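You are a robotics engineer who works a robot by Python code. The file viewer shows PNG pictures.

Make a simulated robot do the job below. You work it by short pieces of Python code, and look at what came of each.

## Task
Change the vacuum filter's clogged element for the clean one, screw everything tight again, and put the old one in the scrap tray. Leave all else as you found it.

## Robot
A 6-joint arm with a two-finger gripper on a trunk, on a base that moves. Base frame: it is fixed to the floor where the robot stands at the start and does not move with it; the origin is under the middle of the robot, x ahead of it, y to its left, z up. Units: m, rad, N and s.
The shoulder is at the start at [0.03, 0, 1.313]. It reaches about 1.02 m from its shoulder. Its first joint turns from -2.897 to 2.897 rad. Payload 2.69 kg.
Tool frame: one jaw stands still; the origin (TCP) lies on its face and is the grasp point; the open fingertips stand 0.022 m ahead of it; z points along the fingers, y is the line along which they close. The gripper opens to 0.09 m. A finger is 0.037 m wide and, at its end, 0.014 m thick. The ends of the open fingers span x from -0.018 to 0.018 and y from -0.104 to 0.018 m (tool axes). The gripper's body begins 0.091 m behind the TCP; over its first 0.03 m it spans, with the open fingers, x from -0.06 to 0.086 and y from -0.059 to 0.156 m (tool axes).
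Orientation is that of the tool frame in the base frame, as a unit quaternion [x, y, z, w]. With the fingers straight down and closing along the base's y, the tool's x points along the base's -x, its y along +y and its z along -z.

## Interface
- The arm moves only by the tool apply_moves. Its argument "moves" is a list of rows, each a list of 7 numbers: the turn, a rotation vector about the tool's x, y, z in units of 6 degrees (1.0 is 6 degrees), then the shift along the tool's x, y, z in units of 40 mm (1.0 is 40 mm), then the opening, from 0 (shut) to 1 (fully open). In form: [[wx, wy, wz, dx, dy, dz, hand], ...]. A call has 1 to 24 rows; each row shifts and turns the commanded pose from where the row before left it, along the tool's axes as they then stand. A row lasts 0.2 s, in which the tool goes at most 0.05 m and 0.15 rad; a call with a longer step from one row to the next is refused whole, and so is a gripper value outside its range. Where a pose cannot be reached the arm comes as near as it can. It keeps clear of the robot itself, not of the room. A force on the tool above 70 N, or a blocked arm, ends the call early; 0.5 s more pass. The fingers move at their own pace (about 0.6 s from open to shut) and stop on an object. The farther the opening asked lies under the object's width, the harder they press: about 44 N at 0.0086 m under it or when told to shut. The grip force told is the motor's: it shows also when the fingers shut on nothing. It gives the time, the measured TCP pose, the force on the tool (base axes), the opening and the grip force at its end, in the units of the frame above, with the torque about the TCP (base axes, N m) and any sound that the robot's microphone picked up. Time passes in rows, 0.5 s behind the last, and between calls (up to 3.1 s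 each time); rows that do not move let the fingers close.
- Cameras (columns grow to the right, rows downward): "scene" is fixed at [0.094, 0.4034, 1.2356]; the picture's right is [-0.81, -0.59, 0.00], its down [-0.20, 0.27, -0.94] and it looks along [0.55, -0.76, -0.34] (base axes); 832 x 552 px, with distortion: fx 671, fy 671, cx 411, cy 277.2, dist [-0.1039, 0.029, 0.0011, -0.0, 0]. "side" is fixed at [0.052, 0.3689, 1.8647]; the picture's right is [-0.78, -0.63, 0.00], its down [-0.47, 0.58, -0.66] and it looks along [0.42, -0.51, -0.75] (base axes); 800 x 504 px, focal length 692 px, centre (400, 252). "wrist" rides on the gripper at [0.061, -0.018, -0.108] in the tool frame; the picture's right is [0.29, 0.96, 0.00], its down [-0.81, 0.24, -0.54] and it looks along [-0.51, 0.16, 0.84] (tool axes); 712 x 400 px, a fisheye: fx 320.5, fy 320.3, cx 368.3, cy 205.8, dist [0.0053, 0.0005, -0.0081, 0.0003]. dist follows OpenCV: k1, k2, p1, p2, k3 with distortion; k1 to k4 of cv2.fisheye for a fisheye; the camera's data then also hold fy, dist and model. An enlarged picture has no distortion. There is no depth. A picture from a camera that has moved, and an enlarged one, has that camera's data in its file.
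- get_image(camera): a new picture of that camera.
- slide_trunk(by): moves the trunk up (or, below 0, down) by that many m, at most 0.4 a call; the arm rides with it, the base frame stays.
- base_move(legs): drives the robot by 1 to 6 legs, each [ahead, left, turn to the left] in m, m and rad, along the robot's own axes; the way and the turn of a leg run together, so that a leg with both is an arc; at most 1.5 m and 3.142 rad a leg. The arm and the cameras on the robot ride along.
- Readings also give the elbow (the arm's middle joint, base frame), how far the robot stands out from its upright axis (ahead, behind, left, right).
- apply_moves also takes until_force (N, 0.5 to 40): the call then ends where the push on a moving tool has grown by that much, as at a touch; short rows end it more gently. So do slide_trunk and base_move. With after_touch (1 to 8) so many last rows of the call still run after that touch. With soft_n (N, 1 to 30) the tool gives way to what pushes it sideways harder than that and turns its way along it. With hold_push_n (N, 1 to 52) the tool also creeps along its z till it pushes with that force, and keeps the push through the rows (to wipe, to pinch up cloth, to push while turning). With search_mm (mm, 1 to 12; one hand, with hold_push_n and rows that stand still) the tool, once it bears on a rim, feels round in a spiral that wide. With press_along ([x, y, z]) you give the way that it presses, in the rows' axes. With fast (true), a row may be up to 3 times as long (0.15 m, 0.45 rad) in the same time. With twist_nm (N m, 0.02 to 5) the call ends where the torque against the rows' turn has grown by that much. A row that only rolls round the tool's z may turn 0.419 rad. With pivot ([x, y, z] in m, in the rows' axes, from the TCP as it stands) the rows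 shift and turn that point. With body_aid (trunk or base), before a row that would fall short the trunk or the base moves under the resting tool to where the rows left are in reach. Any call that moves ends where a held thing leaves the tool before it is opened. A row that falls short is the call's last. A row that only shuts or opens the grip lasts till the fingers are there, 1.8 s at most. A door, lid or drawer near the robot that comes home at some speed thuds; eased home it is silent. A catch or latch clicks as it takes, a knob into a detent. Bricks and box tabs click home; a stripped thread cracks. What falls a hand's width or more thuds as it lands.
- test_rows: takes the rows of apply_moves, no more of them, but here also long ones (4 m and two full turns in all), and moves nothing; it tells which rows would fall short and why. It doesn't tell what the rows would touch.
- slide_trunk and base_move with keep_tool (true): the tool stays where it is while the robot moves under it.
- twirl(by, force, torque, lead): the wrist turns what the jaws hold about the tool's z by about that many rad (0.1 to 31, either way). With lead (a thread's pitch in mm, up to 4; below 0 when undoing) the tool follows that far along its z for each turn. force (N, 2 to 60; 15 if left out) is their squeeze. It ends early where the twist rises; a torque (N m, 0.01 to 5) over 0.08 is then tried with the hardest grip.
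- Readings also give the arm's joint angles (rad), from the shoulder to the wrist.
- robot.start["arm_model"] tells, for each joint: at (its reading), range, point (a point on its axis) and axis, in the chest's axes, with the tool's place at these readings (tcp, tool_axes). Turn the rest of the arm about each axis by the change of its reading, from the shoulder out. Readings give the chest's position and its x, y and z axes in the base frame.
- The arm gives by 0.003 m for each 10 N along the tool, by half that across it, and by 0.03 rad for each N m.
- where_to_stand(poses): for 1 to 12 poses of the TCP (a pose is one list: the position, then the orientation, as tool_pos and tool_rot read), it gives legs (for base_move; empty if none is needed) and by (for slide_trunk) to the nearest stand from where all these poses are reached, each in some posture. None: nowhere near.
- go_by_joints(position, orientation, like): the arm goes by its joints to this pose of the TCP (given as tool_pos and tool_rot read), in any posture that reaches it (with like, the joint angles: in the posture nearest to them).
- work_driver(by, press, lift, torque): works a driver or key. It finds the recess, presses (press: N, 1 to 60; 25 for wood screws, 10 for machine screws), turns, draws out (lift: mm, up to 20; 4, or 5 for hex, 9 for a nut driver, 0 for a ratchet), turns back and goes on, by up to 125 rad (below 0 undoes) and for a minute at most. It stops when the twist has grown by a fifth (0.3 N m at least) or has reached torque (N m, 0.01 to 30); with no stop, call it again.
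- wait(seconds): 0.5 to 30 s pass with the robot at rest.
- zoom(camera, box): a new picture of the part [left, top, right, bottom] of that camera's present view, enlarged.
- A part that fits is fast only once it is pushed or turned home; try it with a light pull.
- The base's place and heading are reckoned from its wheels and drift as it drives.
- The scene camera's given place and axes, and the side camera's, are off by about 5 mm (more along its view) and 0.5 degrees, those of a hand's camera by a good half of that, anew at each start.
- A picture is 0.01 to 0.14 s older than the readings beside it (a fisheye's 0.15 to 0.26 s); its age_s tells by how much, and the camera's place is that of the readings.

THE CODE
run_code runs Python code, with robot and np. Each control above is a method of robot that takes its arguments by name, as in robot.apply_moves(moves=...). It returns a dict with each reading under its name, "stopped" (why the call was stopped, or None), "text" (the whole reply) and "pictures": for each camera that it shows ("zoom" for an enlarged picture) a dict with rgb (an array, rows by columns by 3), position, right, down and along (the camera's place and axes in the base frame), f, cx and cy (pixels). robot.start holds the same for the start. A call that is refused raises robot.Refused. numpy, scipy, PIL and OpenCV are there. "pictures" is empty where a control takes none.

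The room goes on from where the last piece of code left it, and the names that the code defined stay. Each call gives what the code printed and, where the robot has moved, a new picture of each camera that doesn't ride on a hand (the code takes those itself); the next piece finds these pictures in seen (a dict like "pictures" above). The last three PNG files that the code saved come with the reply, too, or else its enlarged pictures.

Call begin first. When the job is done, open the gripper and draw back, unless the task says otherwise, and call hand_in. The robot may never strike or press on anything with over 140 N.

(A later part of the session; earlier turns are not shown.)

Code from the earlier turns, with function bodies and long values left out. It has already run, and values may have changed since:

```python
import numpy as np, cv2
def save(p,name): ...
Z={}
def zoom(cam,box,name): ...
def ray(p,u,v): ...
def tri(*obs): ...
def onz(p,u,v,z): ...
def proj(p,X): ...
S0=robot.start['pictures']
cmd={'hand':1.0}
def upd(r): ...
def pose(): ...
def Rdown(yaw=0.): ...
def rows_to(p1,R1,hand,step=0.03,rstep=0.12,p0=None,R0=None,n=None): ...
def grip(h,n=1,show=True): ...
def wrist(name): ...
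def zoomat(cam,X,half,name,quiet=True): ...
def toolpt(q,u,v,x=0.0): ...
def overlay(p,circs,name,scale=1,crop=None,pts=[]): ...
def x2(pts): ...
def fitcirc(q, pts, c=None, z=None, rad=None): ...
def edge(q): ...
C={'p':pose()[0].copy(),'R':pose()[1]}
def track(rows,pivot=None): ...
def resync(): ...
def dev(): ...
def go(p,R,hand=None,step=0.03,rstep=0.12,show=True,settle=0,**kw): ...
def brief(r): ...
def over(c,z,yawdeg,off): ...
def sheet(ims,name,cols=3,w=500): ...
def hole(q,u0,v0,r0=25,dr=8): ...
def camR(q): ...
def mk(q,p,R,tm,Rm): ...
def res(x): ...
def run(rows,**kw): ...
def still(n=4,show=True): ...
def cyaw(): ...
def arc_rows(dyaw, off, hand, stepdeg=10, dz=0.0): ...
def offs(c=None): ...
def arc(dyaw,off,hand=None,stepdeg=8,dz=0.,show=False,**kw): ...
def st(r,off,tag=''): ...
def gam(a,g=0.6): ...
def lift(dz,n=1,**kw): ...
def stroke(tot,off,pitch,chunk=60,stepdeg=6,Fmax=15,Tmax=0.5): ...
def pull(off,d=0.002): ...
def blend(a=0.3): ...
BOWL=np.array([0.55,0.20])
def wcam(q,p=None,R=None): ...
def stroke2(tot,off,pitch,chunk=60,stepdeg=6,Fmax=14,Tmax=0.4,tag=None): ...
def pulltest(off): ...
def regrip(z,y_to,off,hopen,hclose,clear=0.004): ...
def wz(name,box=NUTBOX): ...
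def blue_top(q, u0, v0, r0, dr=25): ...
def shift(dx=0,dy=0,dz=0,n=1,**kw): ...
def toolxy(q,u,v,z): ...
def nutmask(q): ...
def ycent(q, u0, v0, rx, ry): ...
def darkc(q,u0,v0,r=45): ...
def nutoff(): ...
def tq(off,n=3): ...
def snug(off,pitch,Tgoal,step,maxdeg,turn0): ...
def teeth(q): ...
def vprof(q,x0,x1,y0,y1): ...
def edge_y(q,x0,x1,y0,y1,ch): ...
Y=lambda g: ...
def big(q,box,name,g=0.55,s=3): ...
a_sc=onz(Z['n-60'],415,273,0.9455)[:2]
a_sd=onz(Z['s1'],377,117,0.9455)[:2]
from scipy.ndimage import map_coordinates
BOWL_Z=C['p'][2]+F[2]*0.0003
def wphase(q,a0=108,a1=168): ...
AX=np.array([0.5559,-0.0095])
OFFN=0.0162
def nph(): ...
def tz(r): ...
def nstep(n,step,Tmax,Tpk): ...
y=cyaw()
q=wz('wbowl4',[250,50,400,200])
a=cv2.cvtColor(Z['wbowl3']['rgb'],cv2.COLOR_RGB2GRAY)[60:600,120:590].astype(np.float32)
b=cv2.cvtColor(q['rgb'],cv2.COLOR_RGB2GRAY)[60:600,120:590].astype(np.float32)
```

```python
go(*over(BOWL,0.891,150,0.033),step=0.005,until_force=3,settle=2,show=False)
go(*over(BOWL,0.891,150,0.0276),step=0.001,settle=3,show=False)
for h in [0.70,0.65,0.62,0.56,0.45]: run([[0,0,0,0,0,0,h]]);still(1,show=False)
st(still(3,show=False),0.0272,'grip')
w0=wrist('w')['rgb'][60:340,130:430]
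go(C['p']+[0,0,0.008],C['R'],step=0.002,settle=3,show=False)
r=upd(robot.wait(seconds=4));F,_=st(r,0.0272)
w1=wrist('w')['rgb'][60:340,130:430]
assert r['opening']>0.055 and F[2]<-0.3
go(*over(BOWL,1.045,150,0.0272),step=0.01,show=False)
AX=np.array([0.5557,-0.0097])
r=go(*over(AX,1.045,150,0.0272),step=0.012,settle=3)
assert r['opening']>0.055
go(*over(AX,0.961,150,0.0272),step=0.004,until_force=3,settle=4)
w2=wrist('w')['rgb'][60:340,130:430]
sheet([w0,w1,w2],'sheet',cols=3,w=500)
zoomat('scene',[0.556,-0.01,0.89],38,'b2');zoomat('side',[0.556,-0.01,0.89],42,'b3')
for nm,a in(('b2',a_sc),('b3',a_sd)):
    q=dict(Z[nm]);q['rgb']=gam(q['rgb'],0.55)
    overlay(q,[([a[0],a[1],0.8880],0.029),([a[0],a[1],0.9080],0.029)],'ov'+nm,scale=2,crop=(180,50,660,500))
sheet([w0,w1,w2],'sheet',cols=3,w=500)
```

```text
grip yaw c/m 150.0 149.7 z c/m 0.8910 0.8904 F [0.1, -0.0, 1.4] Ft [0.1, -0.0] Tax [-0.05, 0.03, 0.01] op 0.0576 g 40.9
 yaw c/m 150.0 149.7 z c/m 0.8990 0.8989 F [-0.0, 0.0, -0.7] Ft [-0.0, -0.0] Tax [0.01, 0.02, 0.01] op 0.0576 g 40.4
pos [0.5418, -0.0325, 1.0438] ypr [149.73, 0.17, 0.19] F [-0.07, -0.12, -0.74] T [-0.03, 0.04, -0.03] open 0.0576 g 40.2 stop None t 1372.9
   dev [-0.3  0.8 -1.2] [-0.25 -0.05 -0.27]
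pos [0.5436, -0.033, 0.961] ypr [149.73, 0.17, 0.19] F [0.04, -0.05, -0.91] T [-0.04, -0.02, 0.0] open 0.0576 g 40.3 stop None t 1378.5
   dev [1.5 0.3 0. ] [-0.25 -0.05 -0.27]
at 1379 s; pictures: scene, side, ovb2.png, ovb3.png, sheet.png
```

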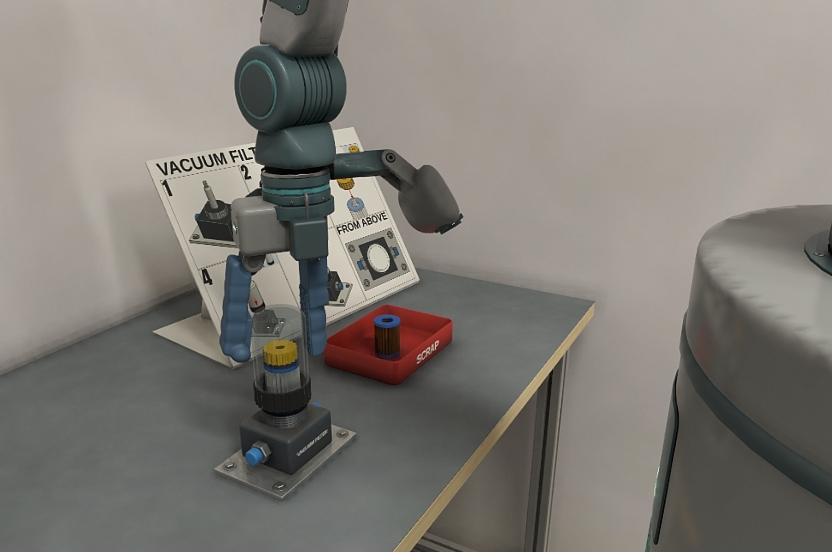

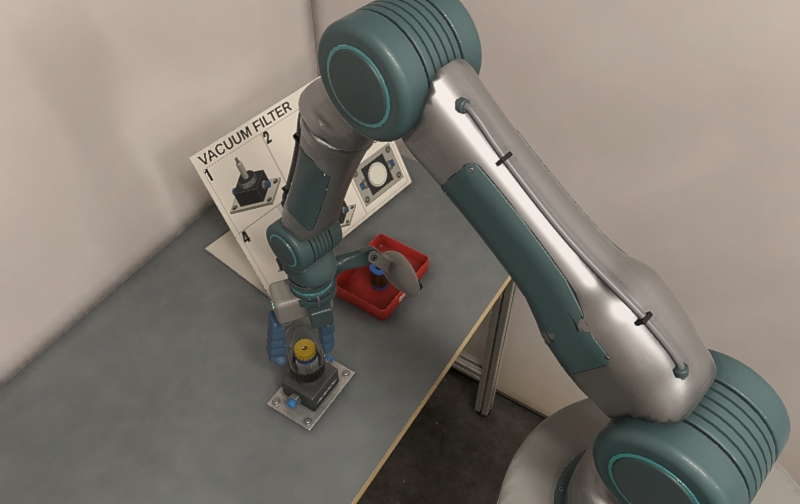

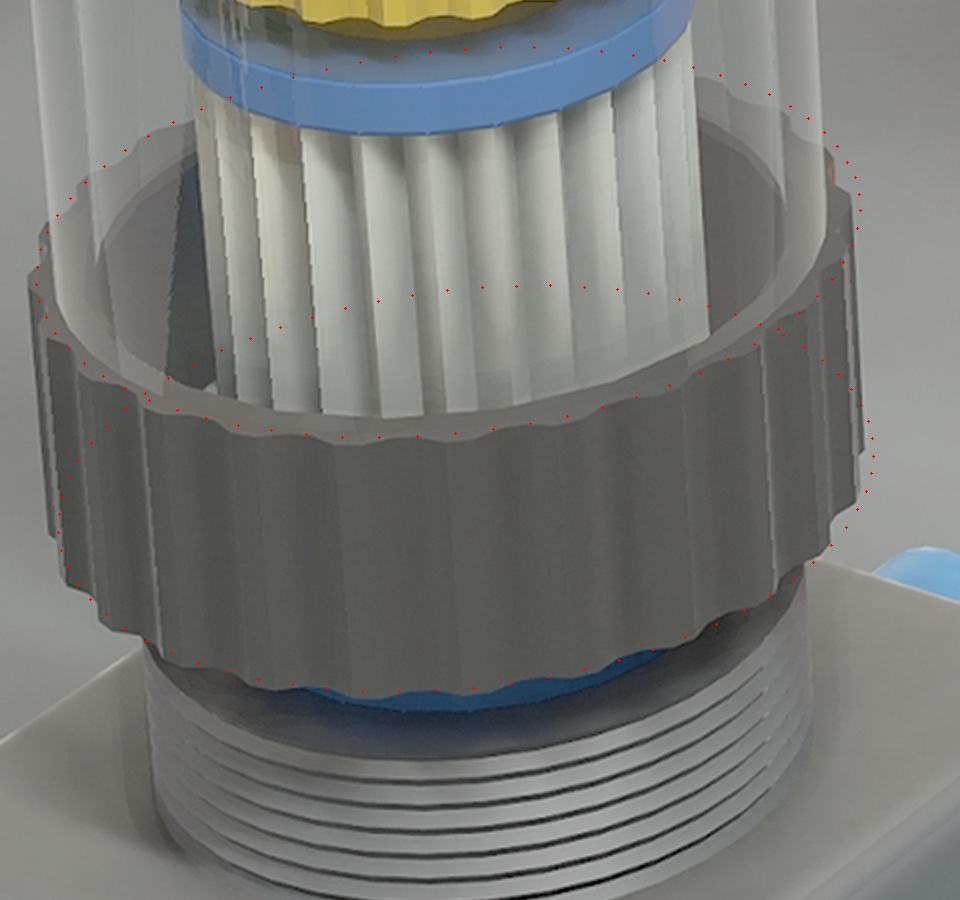

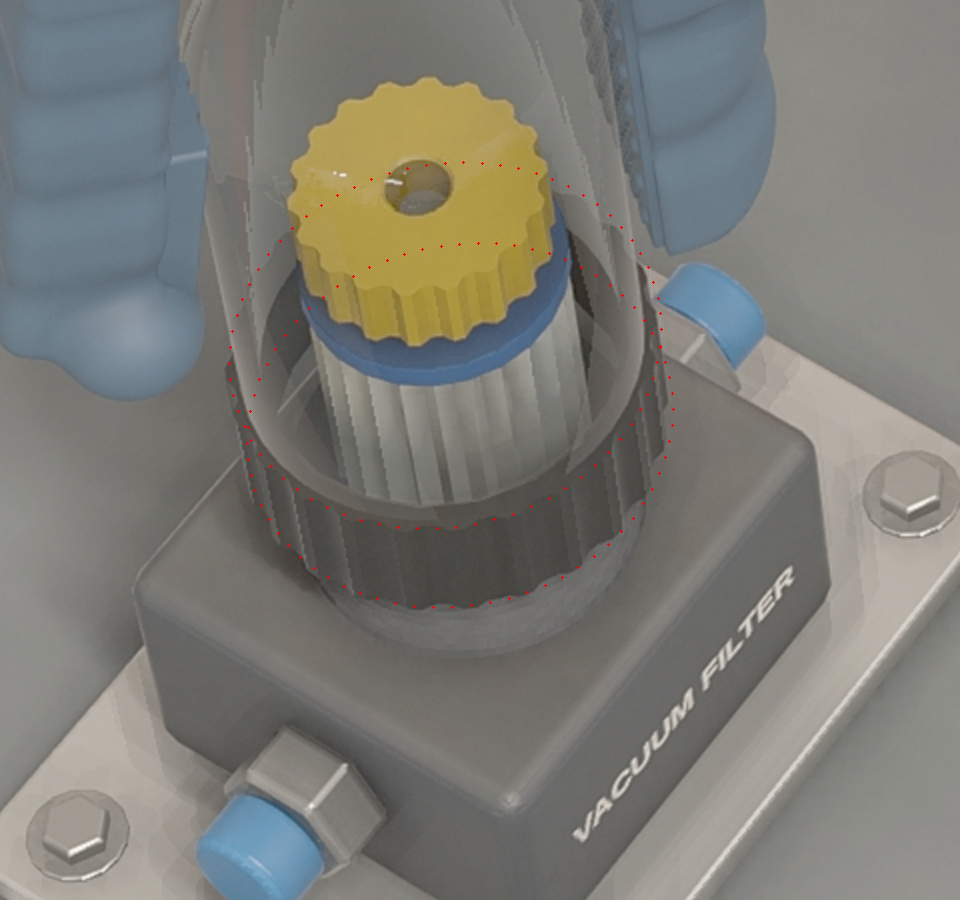

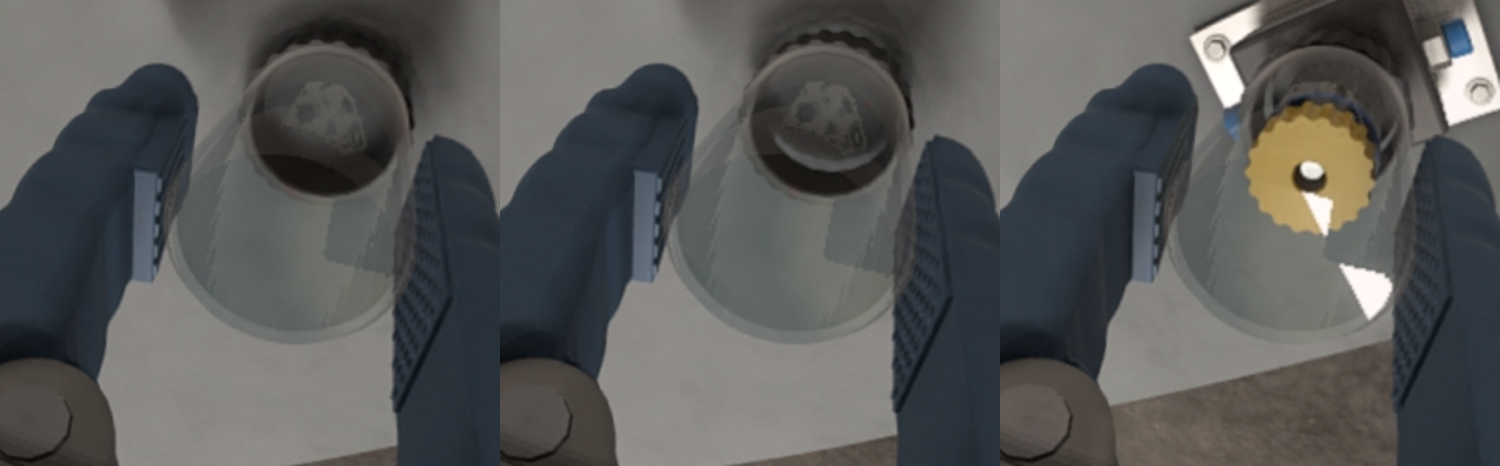

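```python
C['p']=C['p']+0.0006*np.array([0.81,0.59,0])
go(*over(AX,0.960,150,0.0272),step=0.001,settle=2,show=False)
r=go(*over(AX,0.940,150,0.0272),step=0.0008,until_force=3,show=False)
F,_=st(still(4,show=False),0.0272,str(r['stopped'])[:20])
q=zoomat('scene',[0.556,-0.01,0.925],66,'b5')
sheet([Z['f4']['rgb'],q['rgb']],'sheet',cols=2,w=832)
assert C['p'][2]<0.9475
for i in range(6):
    lift(-0.0005);F,_=st(still(3,show=False),0.0272)
    if F[2]>2.5: break
OFFB=0.0270
b_turn=stroke2(-300,OFFB,0.002,chunk=30,tag=0,Tmax=0.25)
lift(0.0035,3);F,_=st(still(4,show=False),OFFB,'pull')
lift(-0.002,2);st(still(3,show=False),OFFB)
q=zoomat('scene',[0.556,-0.01,0.915],58,'b4')
```

```text
stopped in row 20: t yaw c/m 150.0 149.7 z c/m 0.9437 0.9437 F [2.5, 0.7, -1.5] Ft [1.8, -1.9] Tax [0.03, -0.03, 0.01] op 0.0576 g 40.3
 yaw c/m 150.0 149.7 z c/m 0.9432 0.9437 F [1.8, 0.5, 0.7] Ft [1.3, -1.3] Tax [-0.06, 0.04, 0.01] op 0.0576 g 40.5
 yaw c/m 150.0 149.7 z c/m 0.9427 0.9437 F [1.9, 0.1, 0.9] Ft [1.6, -1.1] Tax [-0.09, 0.07, 0.0] op 0.0576 g 40.3
 yaw c/m 150.0 149.7 z c/m 0.9422 0.9437 F [1.8, -0.1, 3.5] Ft [1.6, -0.8] Tax [-0.12, 0.08, 0.03] op 0.0576 g 40.4
-30 yaw c/m 120.0 120.0 z c/m 0.9420 0.9444 F [2.7, 0.3, 4.0] Ft [1.1, -2.4] Tax [-0.22, 0.16, -0.02] op 0.0576 g 40.3
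-60 yaw c/m 90.0 90.0 z c/m 0.9419 0.9452 F [0.9, 1.2, 4.2] Ft [-1.2, -0.9] Tax [-0.14, 0.47, 0.05] op 0.0576 g 40.1
-90 yaw c/m 60.0 59.6 z c/m 0.9417 0.9443 F [-1.5, 0.4, 4.1] Ft [0.4, 1.5] Tax [0.07, -0.02, 0.01] op 0.0576 g 40.9
-120 yaw c/m 30.0 29.5 z c/m 0.9415 0.9437 F [-1.7, -0.4, 4.0] Ft [1.7, 0.5] Tax [0.36, 0.13, 0.06] op 0.0576 g 40.6
-150 yaw c/m 0.0 -0.6 z c/m 0.9414 0.9442 F [-3.6, 0.7, 4.7] Ft [3.7, 0.7] Tax [0.39, 0.07, 0.05] op 0.0576 g 40.3
-180 yaw c/m -30.0 -30.4 z c/m 0.9412 0.9435 F [-1.4, 1.8, 3.5] Ft [2.1, 0.8] Tax [0.13, -0.08, 0.04] op 0.0576 g 39.9
-210 yaw c/m -60.0 -60.4 z c/m 0.9410 0.9446 F [-3.2, 2.4, 4.4] Ft [3.7, -1.6] Tax [0.23, -0.41, -0.02] op 0.0576 g 40.3
-240 yaw c/m -90.0 -90.2 z c/m 0.9409 0.9433 F [-1.0, 2.7, 4.3] Ft [2.7, -0.9] Tax [0.19, -0.37, 0.01] op 0.0576 g 40.2
-270 yaw c/m -120.0 -120.3 z c/m 0.9407 0.9436 F [-0.7, 2.2, 4.2] Ft [1.6, -1.7] Tax [-0.04, -0.15, -0.02] op 0.0576 g 40.2
-300 yaw c/m -150.0 -150.3 z c/m 0.9405 0.9429 F [-0.1, 3.5, 3.3] Ft [1.6, -3.1] Tax [-0.32, -0.22, -0.01] op 0.0576 g 40.1
pull yaw c/m -150.0 -150.5 z c/m 0.9440 0.9429 F [1.6, 4.3, -4.6] Ft [3.5, -3.0] Tax [-0.13, -0.14, 0.04] op 0.0576 g 40.2
 yaw c/m -150.0 -150.5 z c/m 0.9420 0.9429 F [1.8, 4.5, -2.0] Ft [3.8, -3.1] Tax [-0.2, -0.17, 0.06] op 0.0576 g 40.6
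at 1410 s; pictures: scene, side, b5.png, sheet.png, b4.png
```

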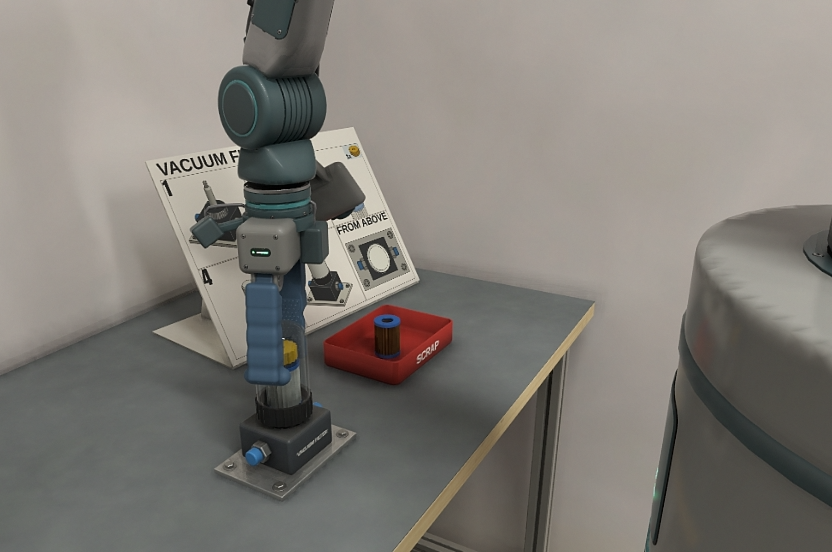

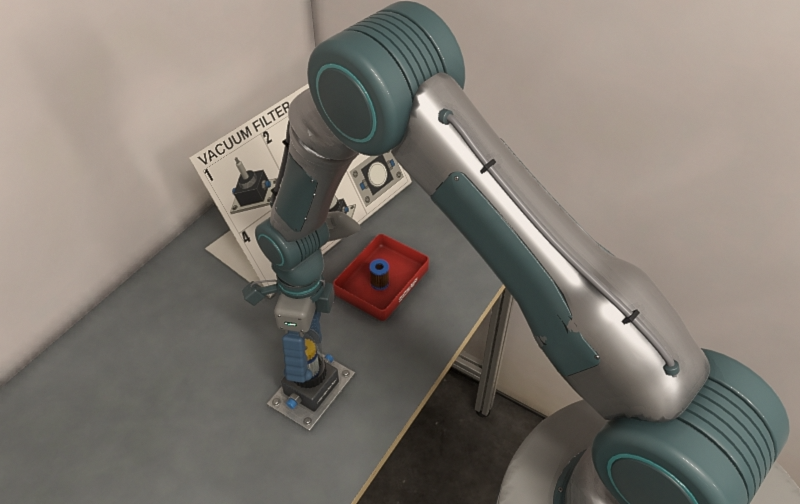

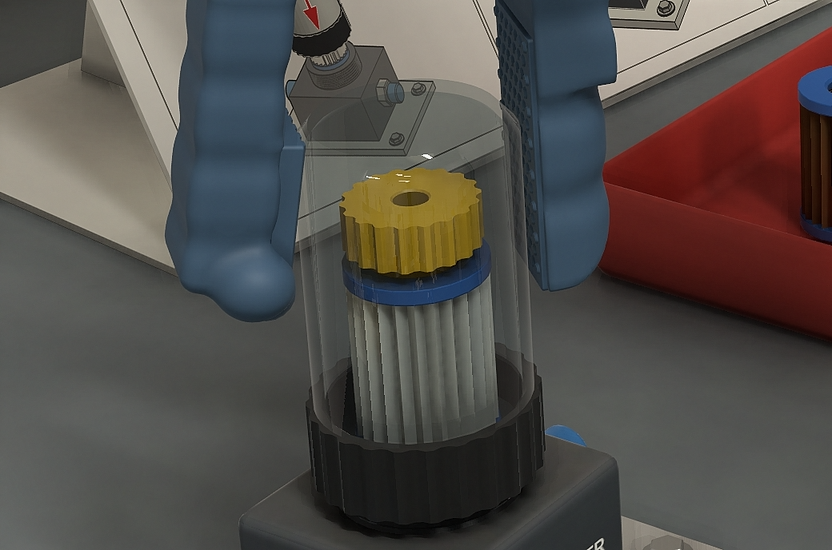

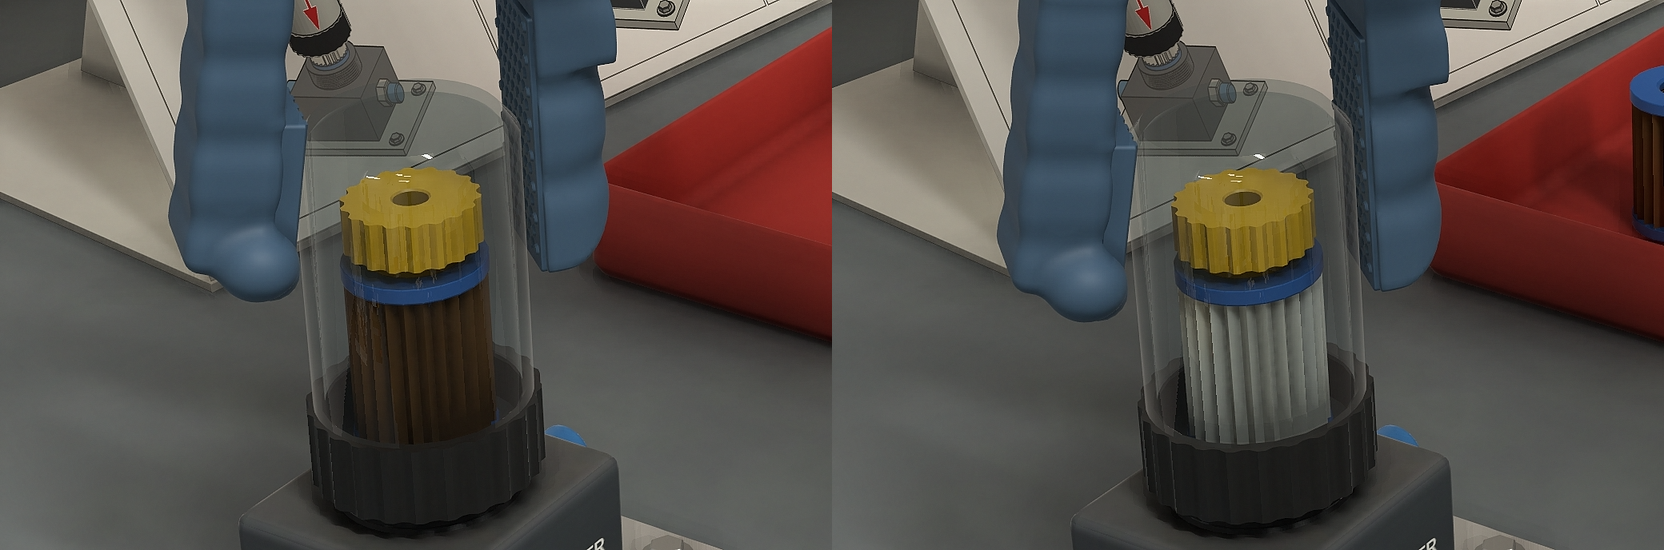

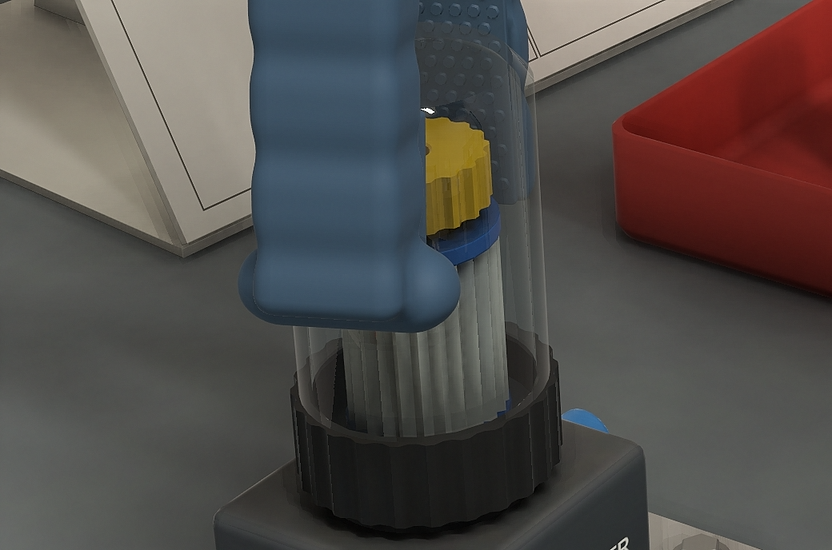

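```python
print(C['p'], cyaw() if 'cyaw' in globals() else None, C.get('hand'), b_turn, AX, OFFB)
```

```text
[ 0.5691     -0.03325589  0.94202564] -149.99999999999997 None -300 [ 0.5557 -0.0097] 0.027
at 1410 s; pictures: none, as the robot has not moved
```

```python
zb=0.940
regrip(zb,150,OFFB,0.82,[0.68,0.56]); b_turn+=stroke2(-300,OFFB,0.002,chunk=60,tag=b_turn,Tmax=0.2); zb-=0.00167
print(b_turn, C['p'], cyaw())
```

```text
mean dev [-0.12  0.58  1.45]
grip yaw c/m 150.0 149.5 z c/m 0.9400 0.9404 F [0.7, -0.2, 0.9] Ft [0.7, -0.2] Tax [-0.04, -0.01, 0.01] op 0.0579 g 43.0
-360 yaw c/m 90.0 89.5 z c/m 0.9397 0.9399 F [1.6, -0.9, 0.5] Ft [0.9, -1.6] Tax [0.0, -0.01, -0.01] op 0.0579 g 43.0
-420 yaw c/m 30.0 29.5 z c/m 0.9393 0.9395 F [0.5, -3.0, 1.0] Ft [1.1, -2.9] Tax [0.03, -0.04, -0.0] op 0.0579 g 42.4
-480 yaw c/m -30.0 -30.0 z c/m 0.9390 0.9391 F [0.9, -0.8, 1.0] Ft [-1.2, -0.2] Tax [0.02, -0.02, -0.02] op 0.0579 g 43.4
-540 yaw c/m -90.0 -90.1 z c/m 0.9387 0.9394 F [-1.1, -0.9, 0.9] Ft [-0.9, -1.1] Tax [-0.04, -0.05, -0.03] op 0.0579 g 43.1
-600 yaw c/m -150.0 -150.3 z c/m 0.9383 0.9387 F [-0.0, -0.5, 0.4] Ft [-0.3, 0.4] Tax [0.0, -0.02, -0.06] op 0.0579 g 43.1
-600 [ 0.5692     -0.03308269  0.93833333] -149.99999999999997
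at 1442 s; pictures: scene, side
```

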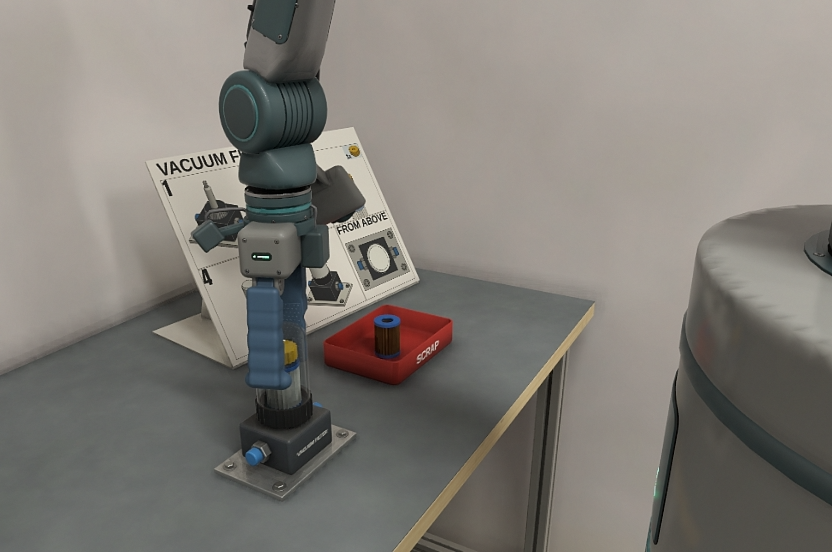

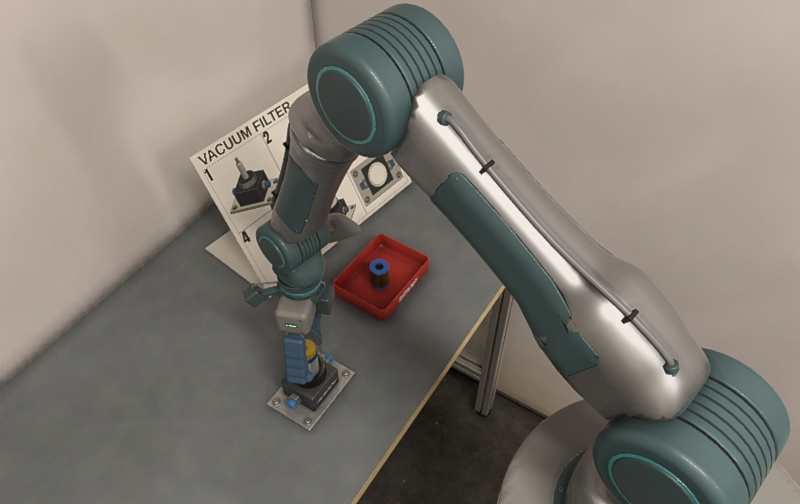

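```python
regrip(zb,150,OFFB,0.82,[0.68,0.56]); b_turn+=stroke2(-300,OFFB,0.002,chunk=60,tag=b_turn,Tmax=0.2); zb-=0.00167
print(b_turn, C['p'], cyaw())
```

```text
mean dev [0.48 0.2  1.38]
grip yaw c/m 150.0 149.9 z c/m 0.9383 0.9377 F [-1.1, -1.1, 0.6] Ft [-0.4, 1.5] Tax [0.02, -0.02, -0.03] op 0.0586 g 37.9
-660 yaw c/m 90.0 90.0 z c/m 0.9380 0.9367 F [0.8, 0.7, 0.2] Ft [-0.7, -0.8] Tax [-0.01, -0.02, -0.02] op 0.0586 g 37.5
-720 yaw c/m 30.0 29.8 z c/m 0.9377 0.9361 F [3.1, -0.3, -0.1] Ft [-2.5, -1.8] Tax [-0.02, -0.05, 0.02] op 0.0586 g 37.2
-780 yaw c/m -30.0 -30.3 z c/m 0.9373 0.9362 F [0.9, -1.4, 0.0] Ft [-1.5, -0.7] Tax [0.17, -0.28, -0.04] op 0.0584 g 37.0
-840 yaw c/m -90.0 -90.3 z c/m 0.9370 0.9371 F [-0.3, -0.7, -0.2] Ft [-0.7, -0.3] Tax [-0.04, -0.03, -0.05] op 0.0584 g 38.3
-900 yaw c/m -150.0 -150.5 z c/m 0.9367 0.9362 F [0.2, 0.5, -0.0] Ft [0.5, -0.4] Tax [-0.02, -0.05, -0.07] op 0.0584 g 36.9
-900 [ 0.5692     -0.03308269  0.93666333] -149.99999999999997
at 1473 s; pictures: scene, side
```

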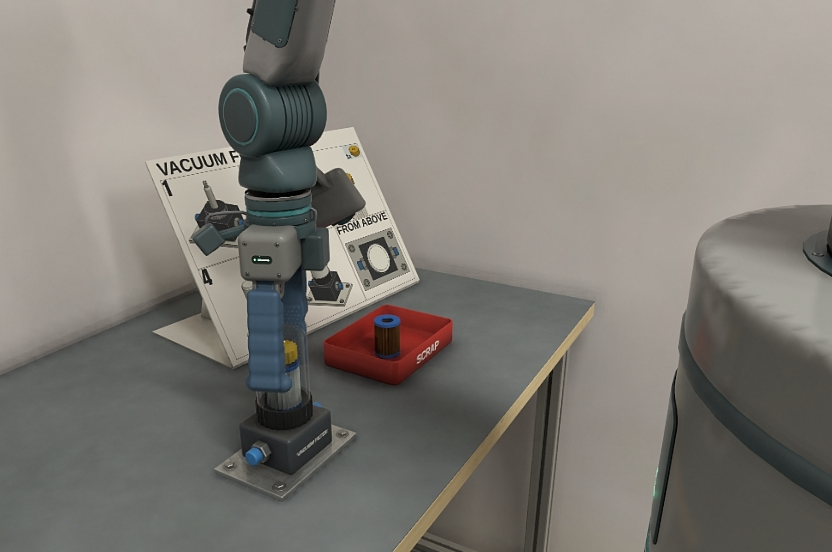

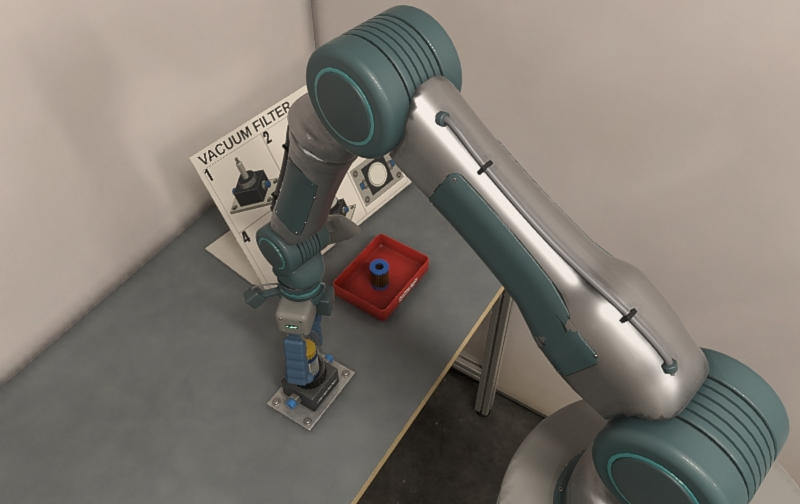

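```python
regrip(0.934,150,OFFB,0.82,[0.68,0.56,0.3]); OFFB=0.0268; go(*over(AX,C['p'][2],150,OFFB),show=False)
b_turn+=stroke2(-120,OFFB,0.002,chunk=30,tag=b_turn,Tmax=0.2)
print(b_turn)
b_turn+=snug(OFFB,0.002,0.25,4,52,b_turn)
print(b_turn)
```

```text
mean dev [-0.35 -0.15  0.22]
grip yaw c/m 150.0 150.0 z c/m 0.9340 0.9334 F [2.1, 1.5, 0.5] Ft [1.1, -2.4] Tax [-0.02, 0.01, 0.03] op 0.059 g 38.5
-930 yaw c/m 120.0 119.6 z c/m 0.9338 0.9331 F [1.6, 0.9, 0.2] Ft [-0.0, -1.9] Tax [-0.0, -0.03, -0.06] op 0.059 g 37.9
-960 yaw c/m 90.0 89.8 z c/m 0.9337 0.9339 F [0.8, 0.2, -0.4] Ft [-0.2, -0.8] Tax [-0.02, -0.01, -0.02] op 0.059 g 38.3
-990 yaw c/m 60.0 59.7 z c/m 0.9335 0.9336 F [0.9, -0.4, 0.4] Ft [-0.1, -1.0] Tax [0.02, 0.01, -0.05] op 0.059 g 38.2
-1020 yaw c/m 30.0 29.7 z c/m 0.9333 0.9314 F [2.2, -0.4, 0.6] Ft [-1.7, -1.5] Tax [0.05, -0.0, -0.05] op 0.059 g 38.4
-1020
-1024 yaw 26.0 26.0 Tz 0.006 F [ 2.2 -0.9  0.3] 0.059
-1028 yaw 22.0 21.9 Tz -0.025 F [ 1.6 -0.8  0.6] 0.059
-1032 yaw 18.0 17.9 Tz -0.007 F [0.3 0.2 0. ] 0.059
-1036 yaw 14.0 14.2 Tz 0.002 F [ 0.5  0.8 -0.1] 0.059
-1040 yaw 10.0 9.6 Tz -0.023 F [0.3 0.1 0.1] 0.059
-1044 yaw 6.0 5.7 Tz 0.009 F [-0.7 -0.2  0.7] 0.059
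-1048 yaw 2.0 1.7 Tz -0.034 F [ 1.  -1.9 -0.1] 0.059
-1052 yaw -2.0 -2.1 Tz 0.002 F [-0.7 -0.8  0.8] 0.059
-1056 yaw -6.0 -6.1 Tz 0.049 F [-0.4 -1.2  0.6] 0.059
-1060 yaw -10.0 -10.0 Tz 0.110 F [ 2.4 -1.7 -0.2] 0.059
-1064 yaw -14.0 -13.8 Tz 0.164 F [ 0.9 -1.5  0.3] 0.059
-1068 yaw -18.0 -17.9 Tz 0.200 F [2.6 0.2 0. ] 0.059
-1072 yaw -22.0 -21.3 Tz 0.282 F [ 1.8  0.6 -0.3] 0.059
-1072
at 1527 s; pictures: scene, side
```

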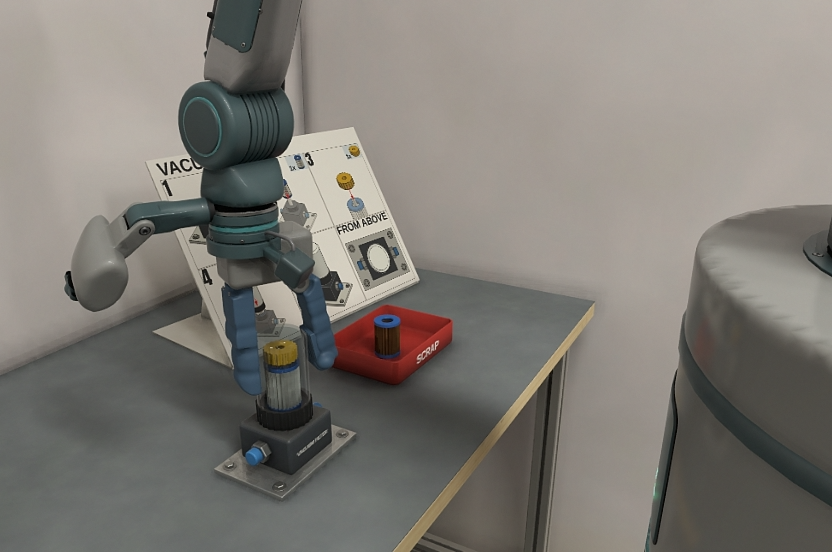

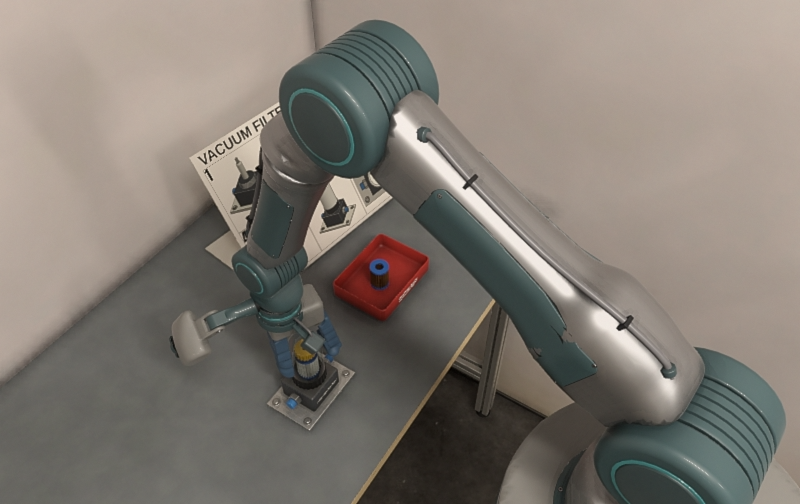

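```python
b_turn+=snug(OFFB,0.002,0.6,1.5,24,b_turn)
print(b_turn)
```

```text
-1073.5 yaw -23.5 -23.1 Tz 0.302 F [ 1.3 -1.8  0.2] 0.059
-1075.0 yaw -25.0 -24.5 Tz 0.310 F [0.6 0.4 0.2] 0.059
-1076.5 yaw -26.5 -25.9 Tz 0.335 F [0.3 0.  0.4] 0.059
-1078.0 yaw -28.0 -27.4 Tz 0.328 F [ 0.2  0.3 -0.2] 0.059
-1079.5 yaw -29.5 -29.2 Tz 0.325 F [0.2 0.1 0.7] 0.059
-1081.0 yaw -31.0 -30.3 Tz 0.571 F [-0.8  0.3 -0. ] 0.059
-1082.5 yaw -32.5 -30.5 Tz 1.341 F [-2.2  1.2 -0.4] 0.059
-1082.5
at 1541 s; pictures: scene, side
```

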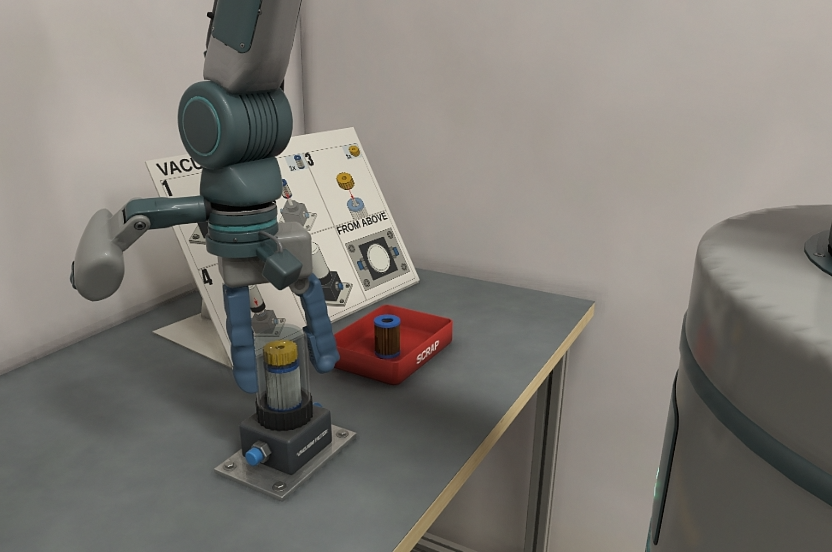

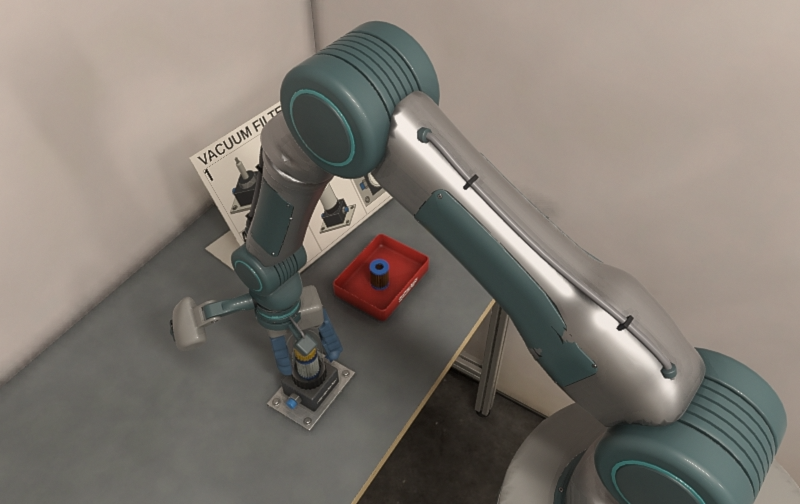

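```python
h=cmd['hand']
r=run(arc_rows(1.3,OFFB,h,stepdeg=2.5),pivot=[0,-OFFB,0])
T_,F,r2=tq(OFFB); print('after unwind',T_.round(3),F.round(1)); 
run([[0,0,0,0,0,0,0.66]]); r=still(3,show=False); st(r,OFFB,'rel')
run([[0,0,0,0,0,0,0.85]]); r=still(3,show=False); st(r,OFFB,'open')
y=cyaw()
r=go(*over(AX,C['p'][2],y,0.033),step=0.002,show=False,settle=2); st(r,0.033,'off')
r=go(*over(AX,1.03,y,0.033),hand=1.0,step=0.01,settle=2)
print(r['text'])
```

```text
after unwind [ 0.182 -0.283  0.728] [-2.9  1.2  0.3]
rel yaw c/m -31.2 -31.4 z c/m 0.9330 0.9336 F [2.9, 0.2, -0.1] Ft [-2.4, 1.6] Tax [-0.04, 0.0, -0.02] op 0.0605 g 4.5
open yaw c/m -31.2 -31.5 z c/m 0.9330 0.9336 F [3.1, 1.8, -0.3] Ft [-1.7, 3.1] Tax [-0.04, 0.07, -0.01] op 0.0765 g 0.0
off yaw c/m -31.2 -31.6 z c/m 0.9330 0.9340 F [0.0, 0.4, -0.0] Ft [0.2, 0.3] Tax [0.05, -0.01, 0.01] op 0.0765 g 0.1
pos [0.5722, 0.0194, 1.0299] ypr [-31.58, 0.14, 0.08] F [-0.14, -0.21, -0.16] T [0.0, -0.01, 0.01] open 0.0895 g 0.1 stop None t 1550.0
   dev [-0.6  0.9 -0.1] [ 0.14  0.08 -0.38]
clock: 1550.0
tool_pos: [0.5722, 0.0194, 1.0299]
tool_rot: [0.272, 0.962, 0.001, -0.001]
contact_force: [-0.3, 0.2, -0.1]
mean force: [-0.14, -0.21, -0.16]
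ft_torque: [0.0, -0.01, 0.01]
opening: 0.0895
grasp_force: 0.1
joint angles: [-0.035, 0.782, 0.0, 1.826, 0.005, 0.531, 0.579]
elbow: [0.3439, 0.0093, 1.5694]
joints allow a turn about the tool's z of: [2.443, -3.491]
trunk travel left (down, up): [-0.381, 0.159]
robot x, y, heading: [-0.0033, 0.002, -0.001]
stands out: [0.711, 0.27, 0.27, 0.27]
chest position: [0.0047, -0.0002, 1.3122]
chest axes: [[1.0, 0.0, -0.0035], [0.0, 1.0, -0.0001], [0.0035, 0.0001, 1.0]]
at 1550 s; pictures: scene, side
```

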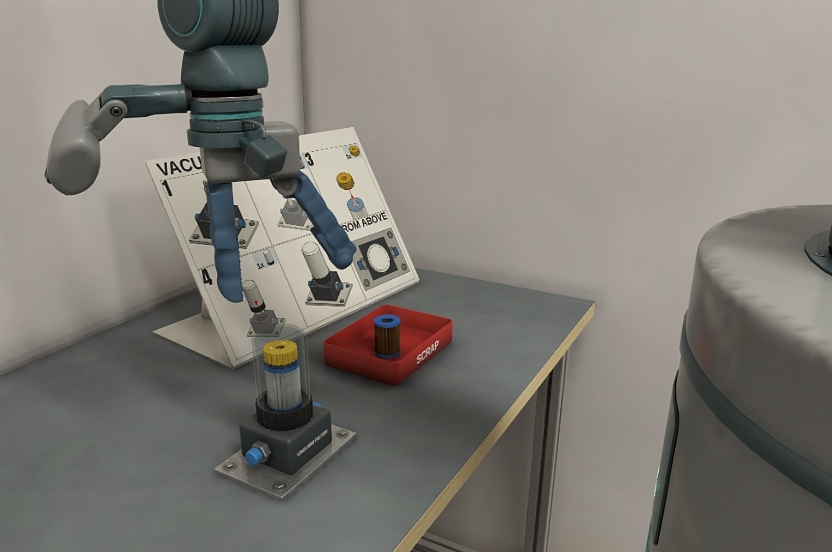

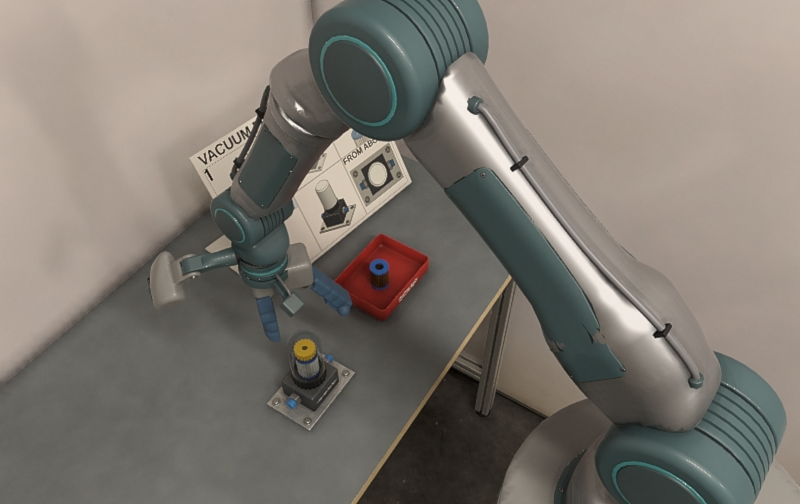

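```python
go([0.50,-0.06,1.13],Rdown(np.radians(-15)))
go([0.36,-0.32,1.13],Rdown(0),settle=2)
q=zoomat('scene',[0.556,-0.01,0.915],58,'fin')
print('edge now',edge_y(q,445,470,36,52,Y).mean(),'orig',edge_y(Z['f1'],445,470,36,52,Y).mean())
from PIL import Image
def arr(a): return a['rgb'] if isinstance(a,dict) else np.asarray(a)
a=arr(Z['f1']); b=arr(q)
Image.fromarray(np.hstack([a,b]).astype(np.uint8)).save('cmp_filter.png')
now=robot.get_image(camera='scene')['pictures']['scene']['rgb']
s0=S0['scene']['rgb'] if 'scene' in S0 else S0['pictures']['scene']['rgb']
Image.fromarray(np.vstack([s0,now]).astype(np.uint8)).save('cmp_scene.png')
```

```text
pos [0.5007, -0.0599, 1.1297] ypr [-15.06, 0.21, -0.14] F [-0.3, 0.3, 0.2] T [-0.01, 0.03, -0.03] open 0.0895 g 0.0 stop None t 1551.7
   dev [ 0.7  0.1 -0.3] [-0.08  0.24 -0.06]
pos [0.358, -0.3186, 1.1298] ypr [-0.23, -0.11, 0.0] F [-0.22, -0.49, -0.13] T [0.02, 0.04, -0.01] open 0.0895 g 0.0 stop None t 1554.6
   dev [-2.   1.4 -0.2] [ 0.   -0.11 -0.23]
edge now 42.28384748136624 orig 42.29306958722325
at 1555 s; pictures: scene, side, fin.png, cmp_filter.png, cmp_scene.png
```

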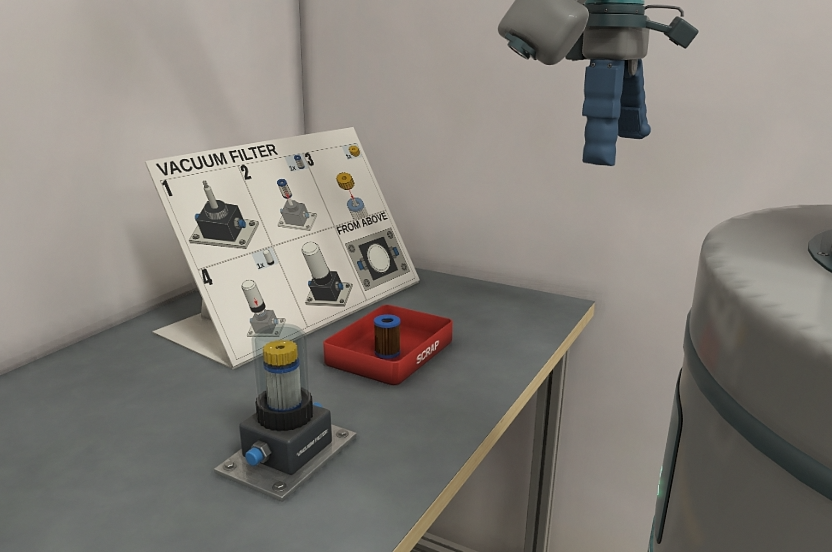

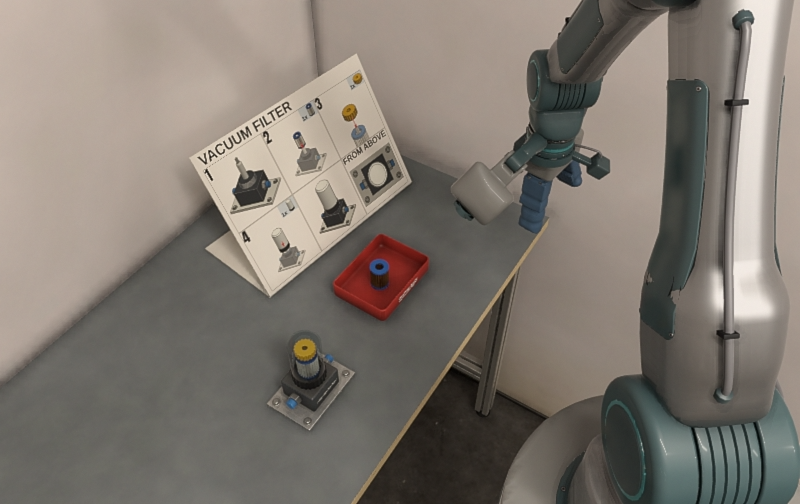

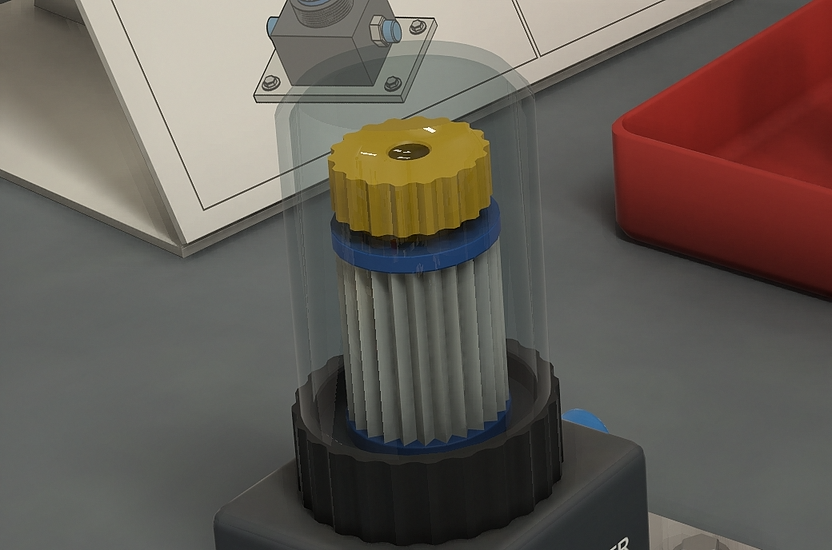

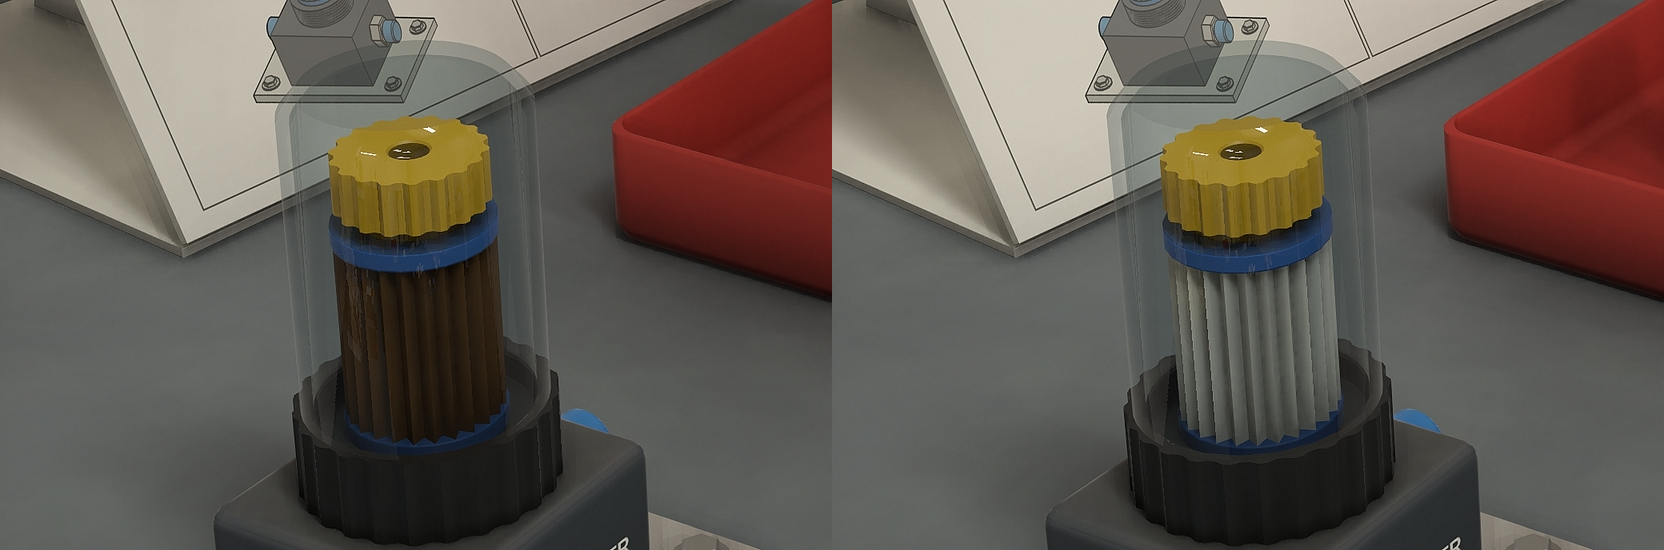

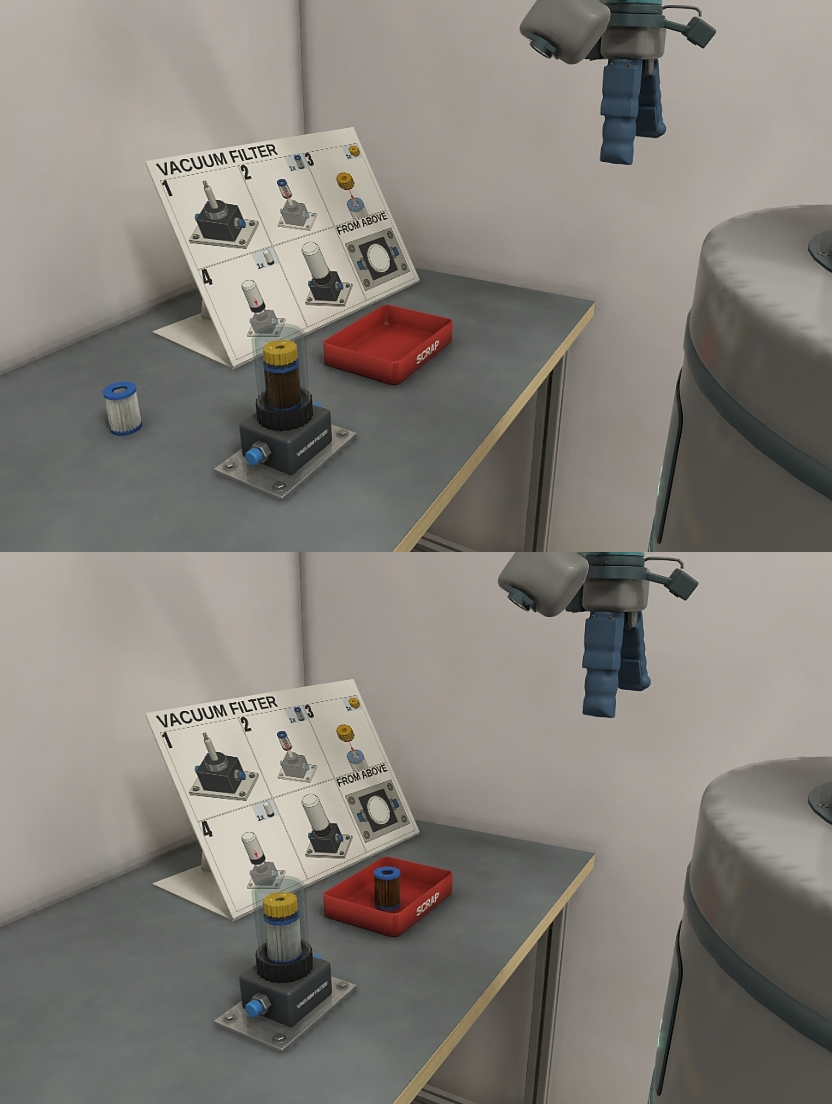

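Request:
hand_in()

```text
Handed in.
```

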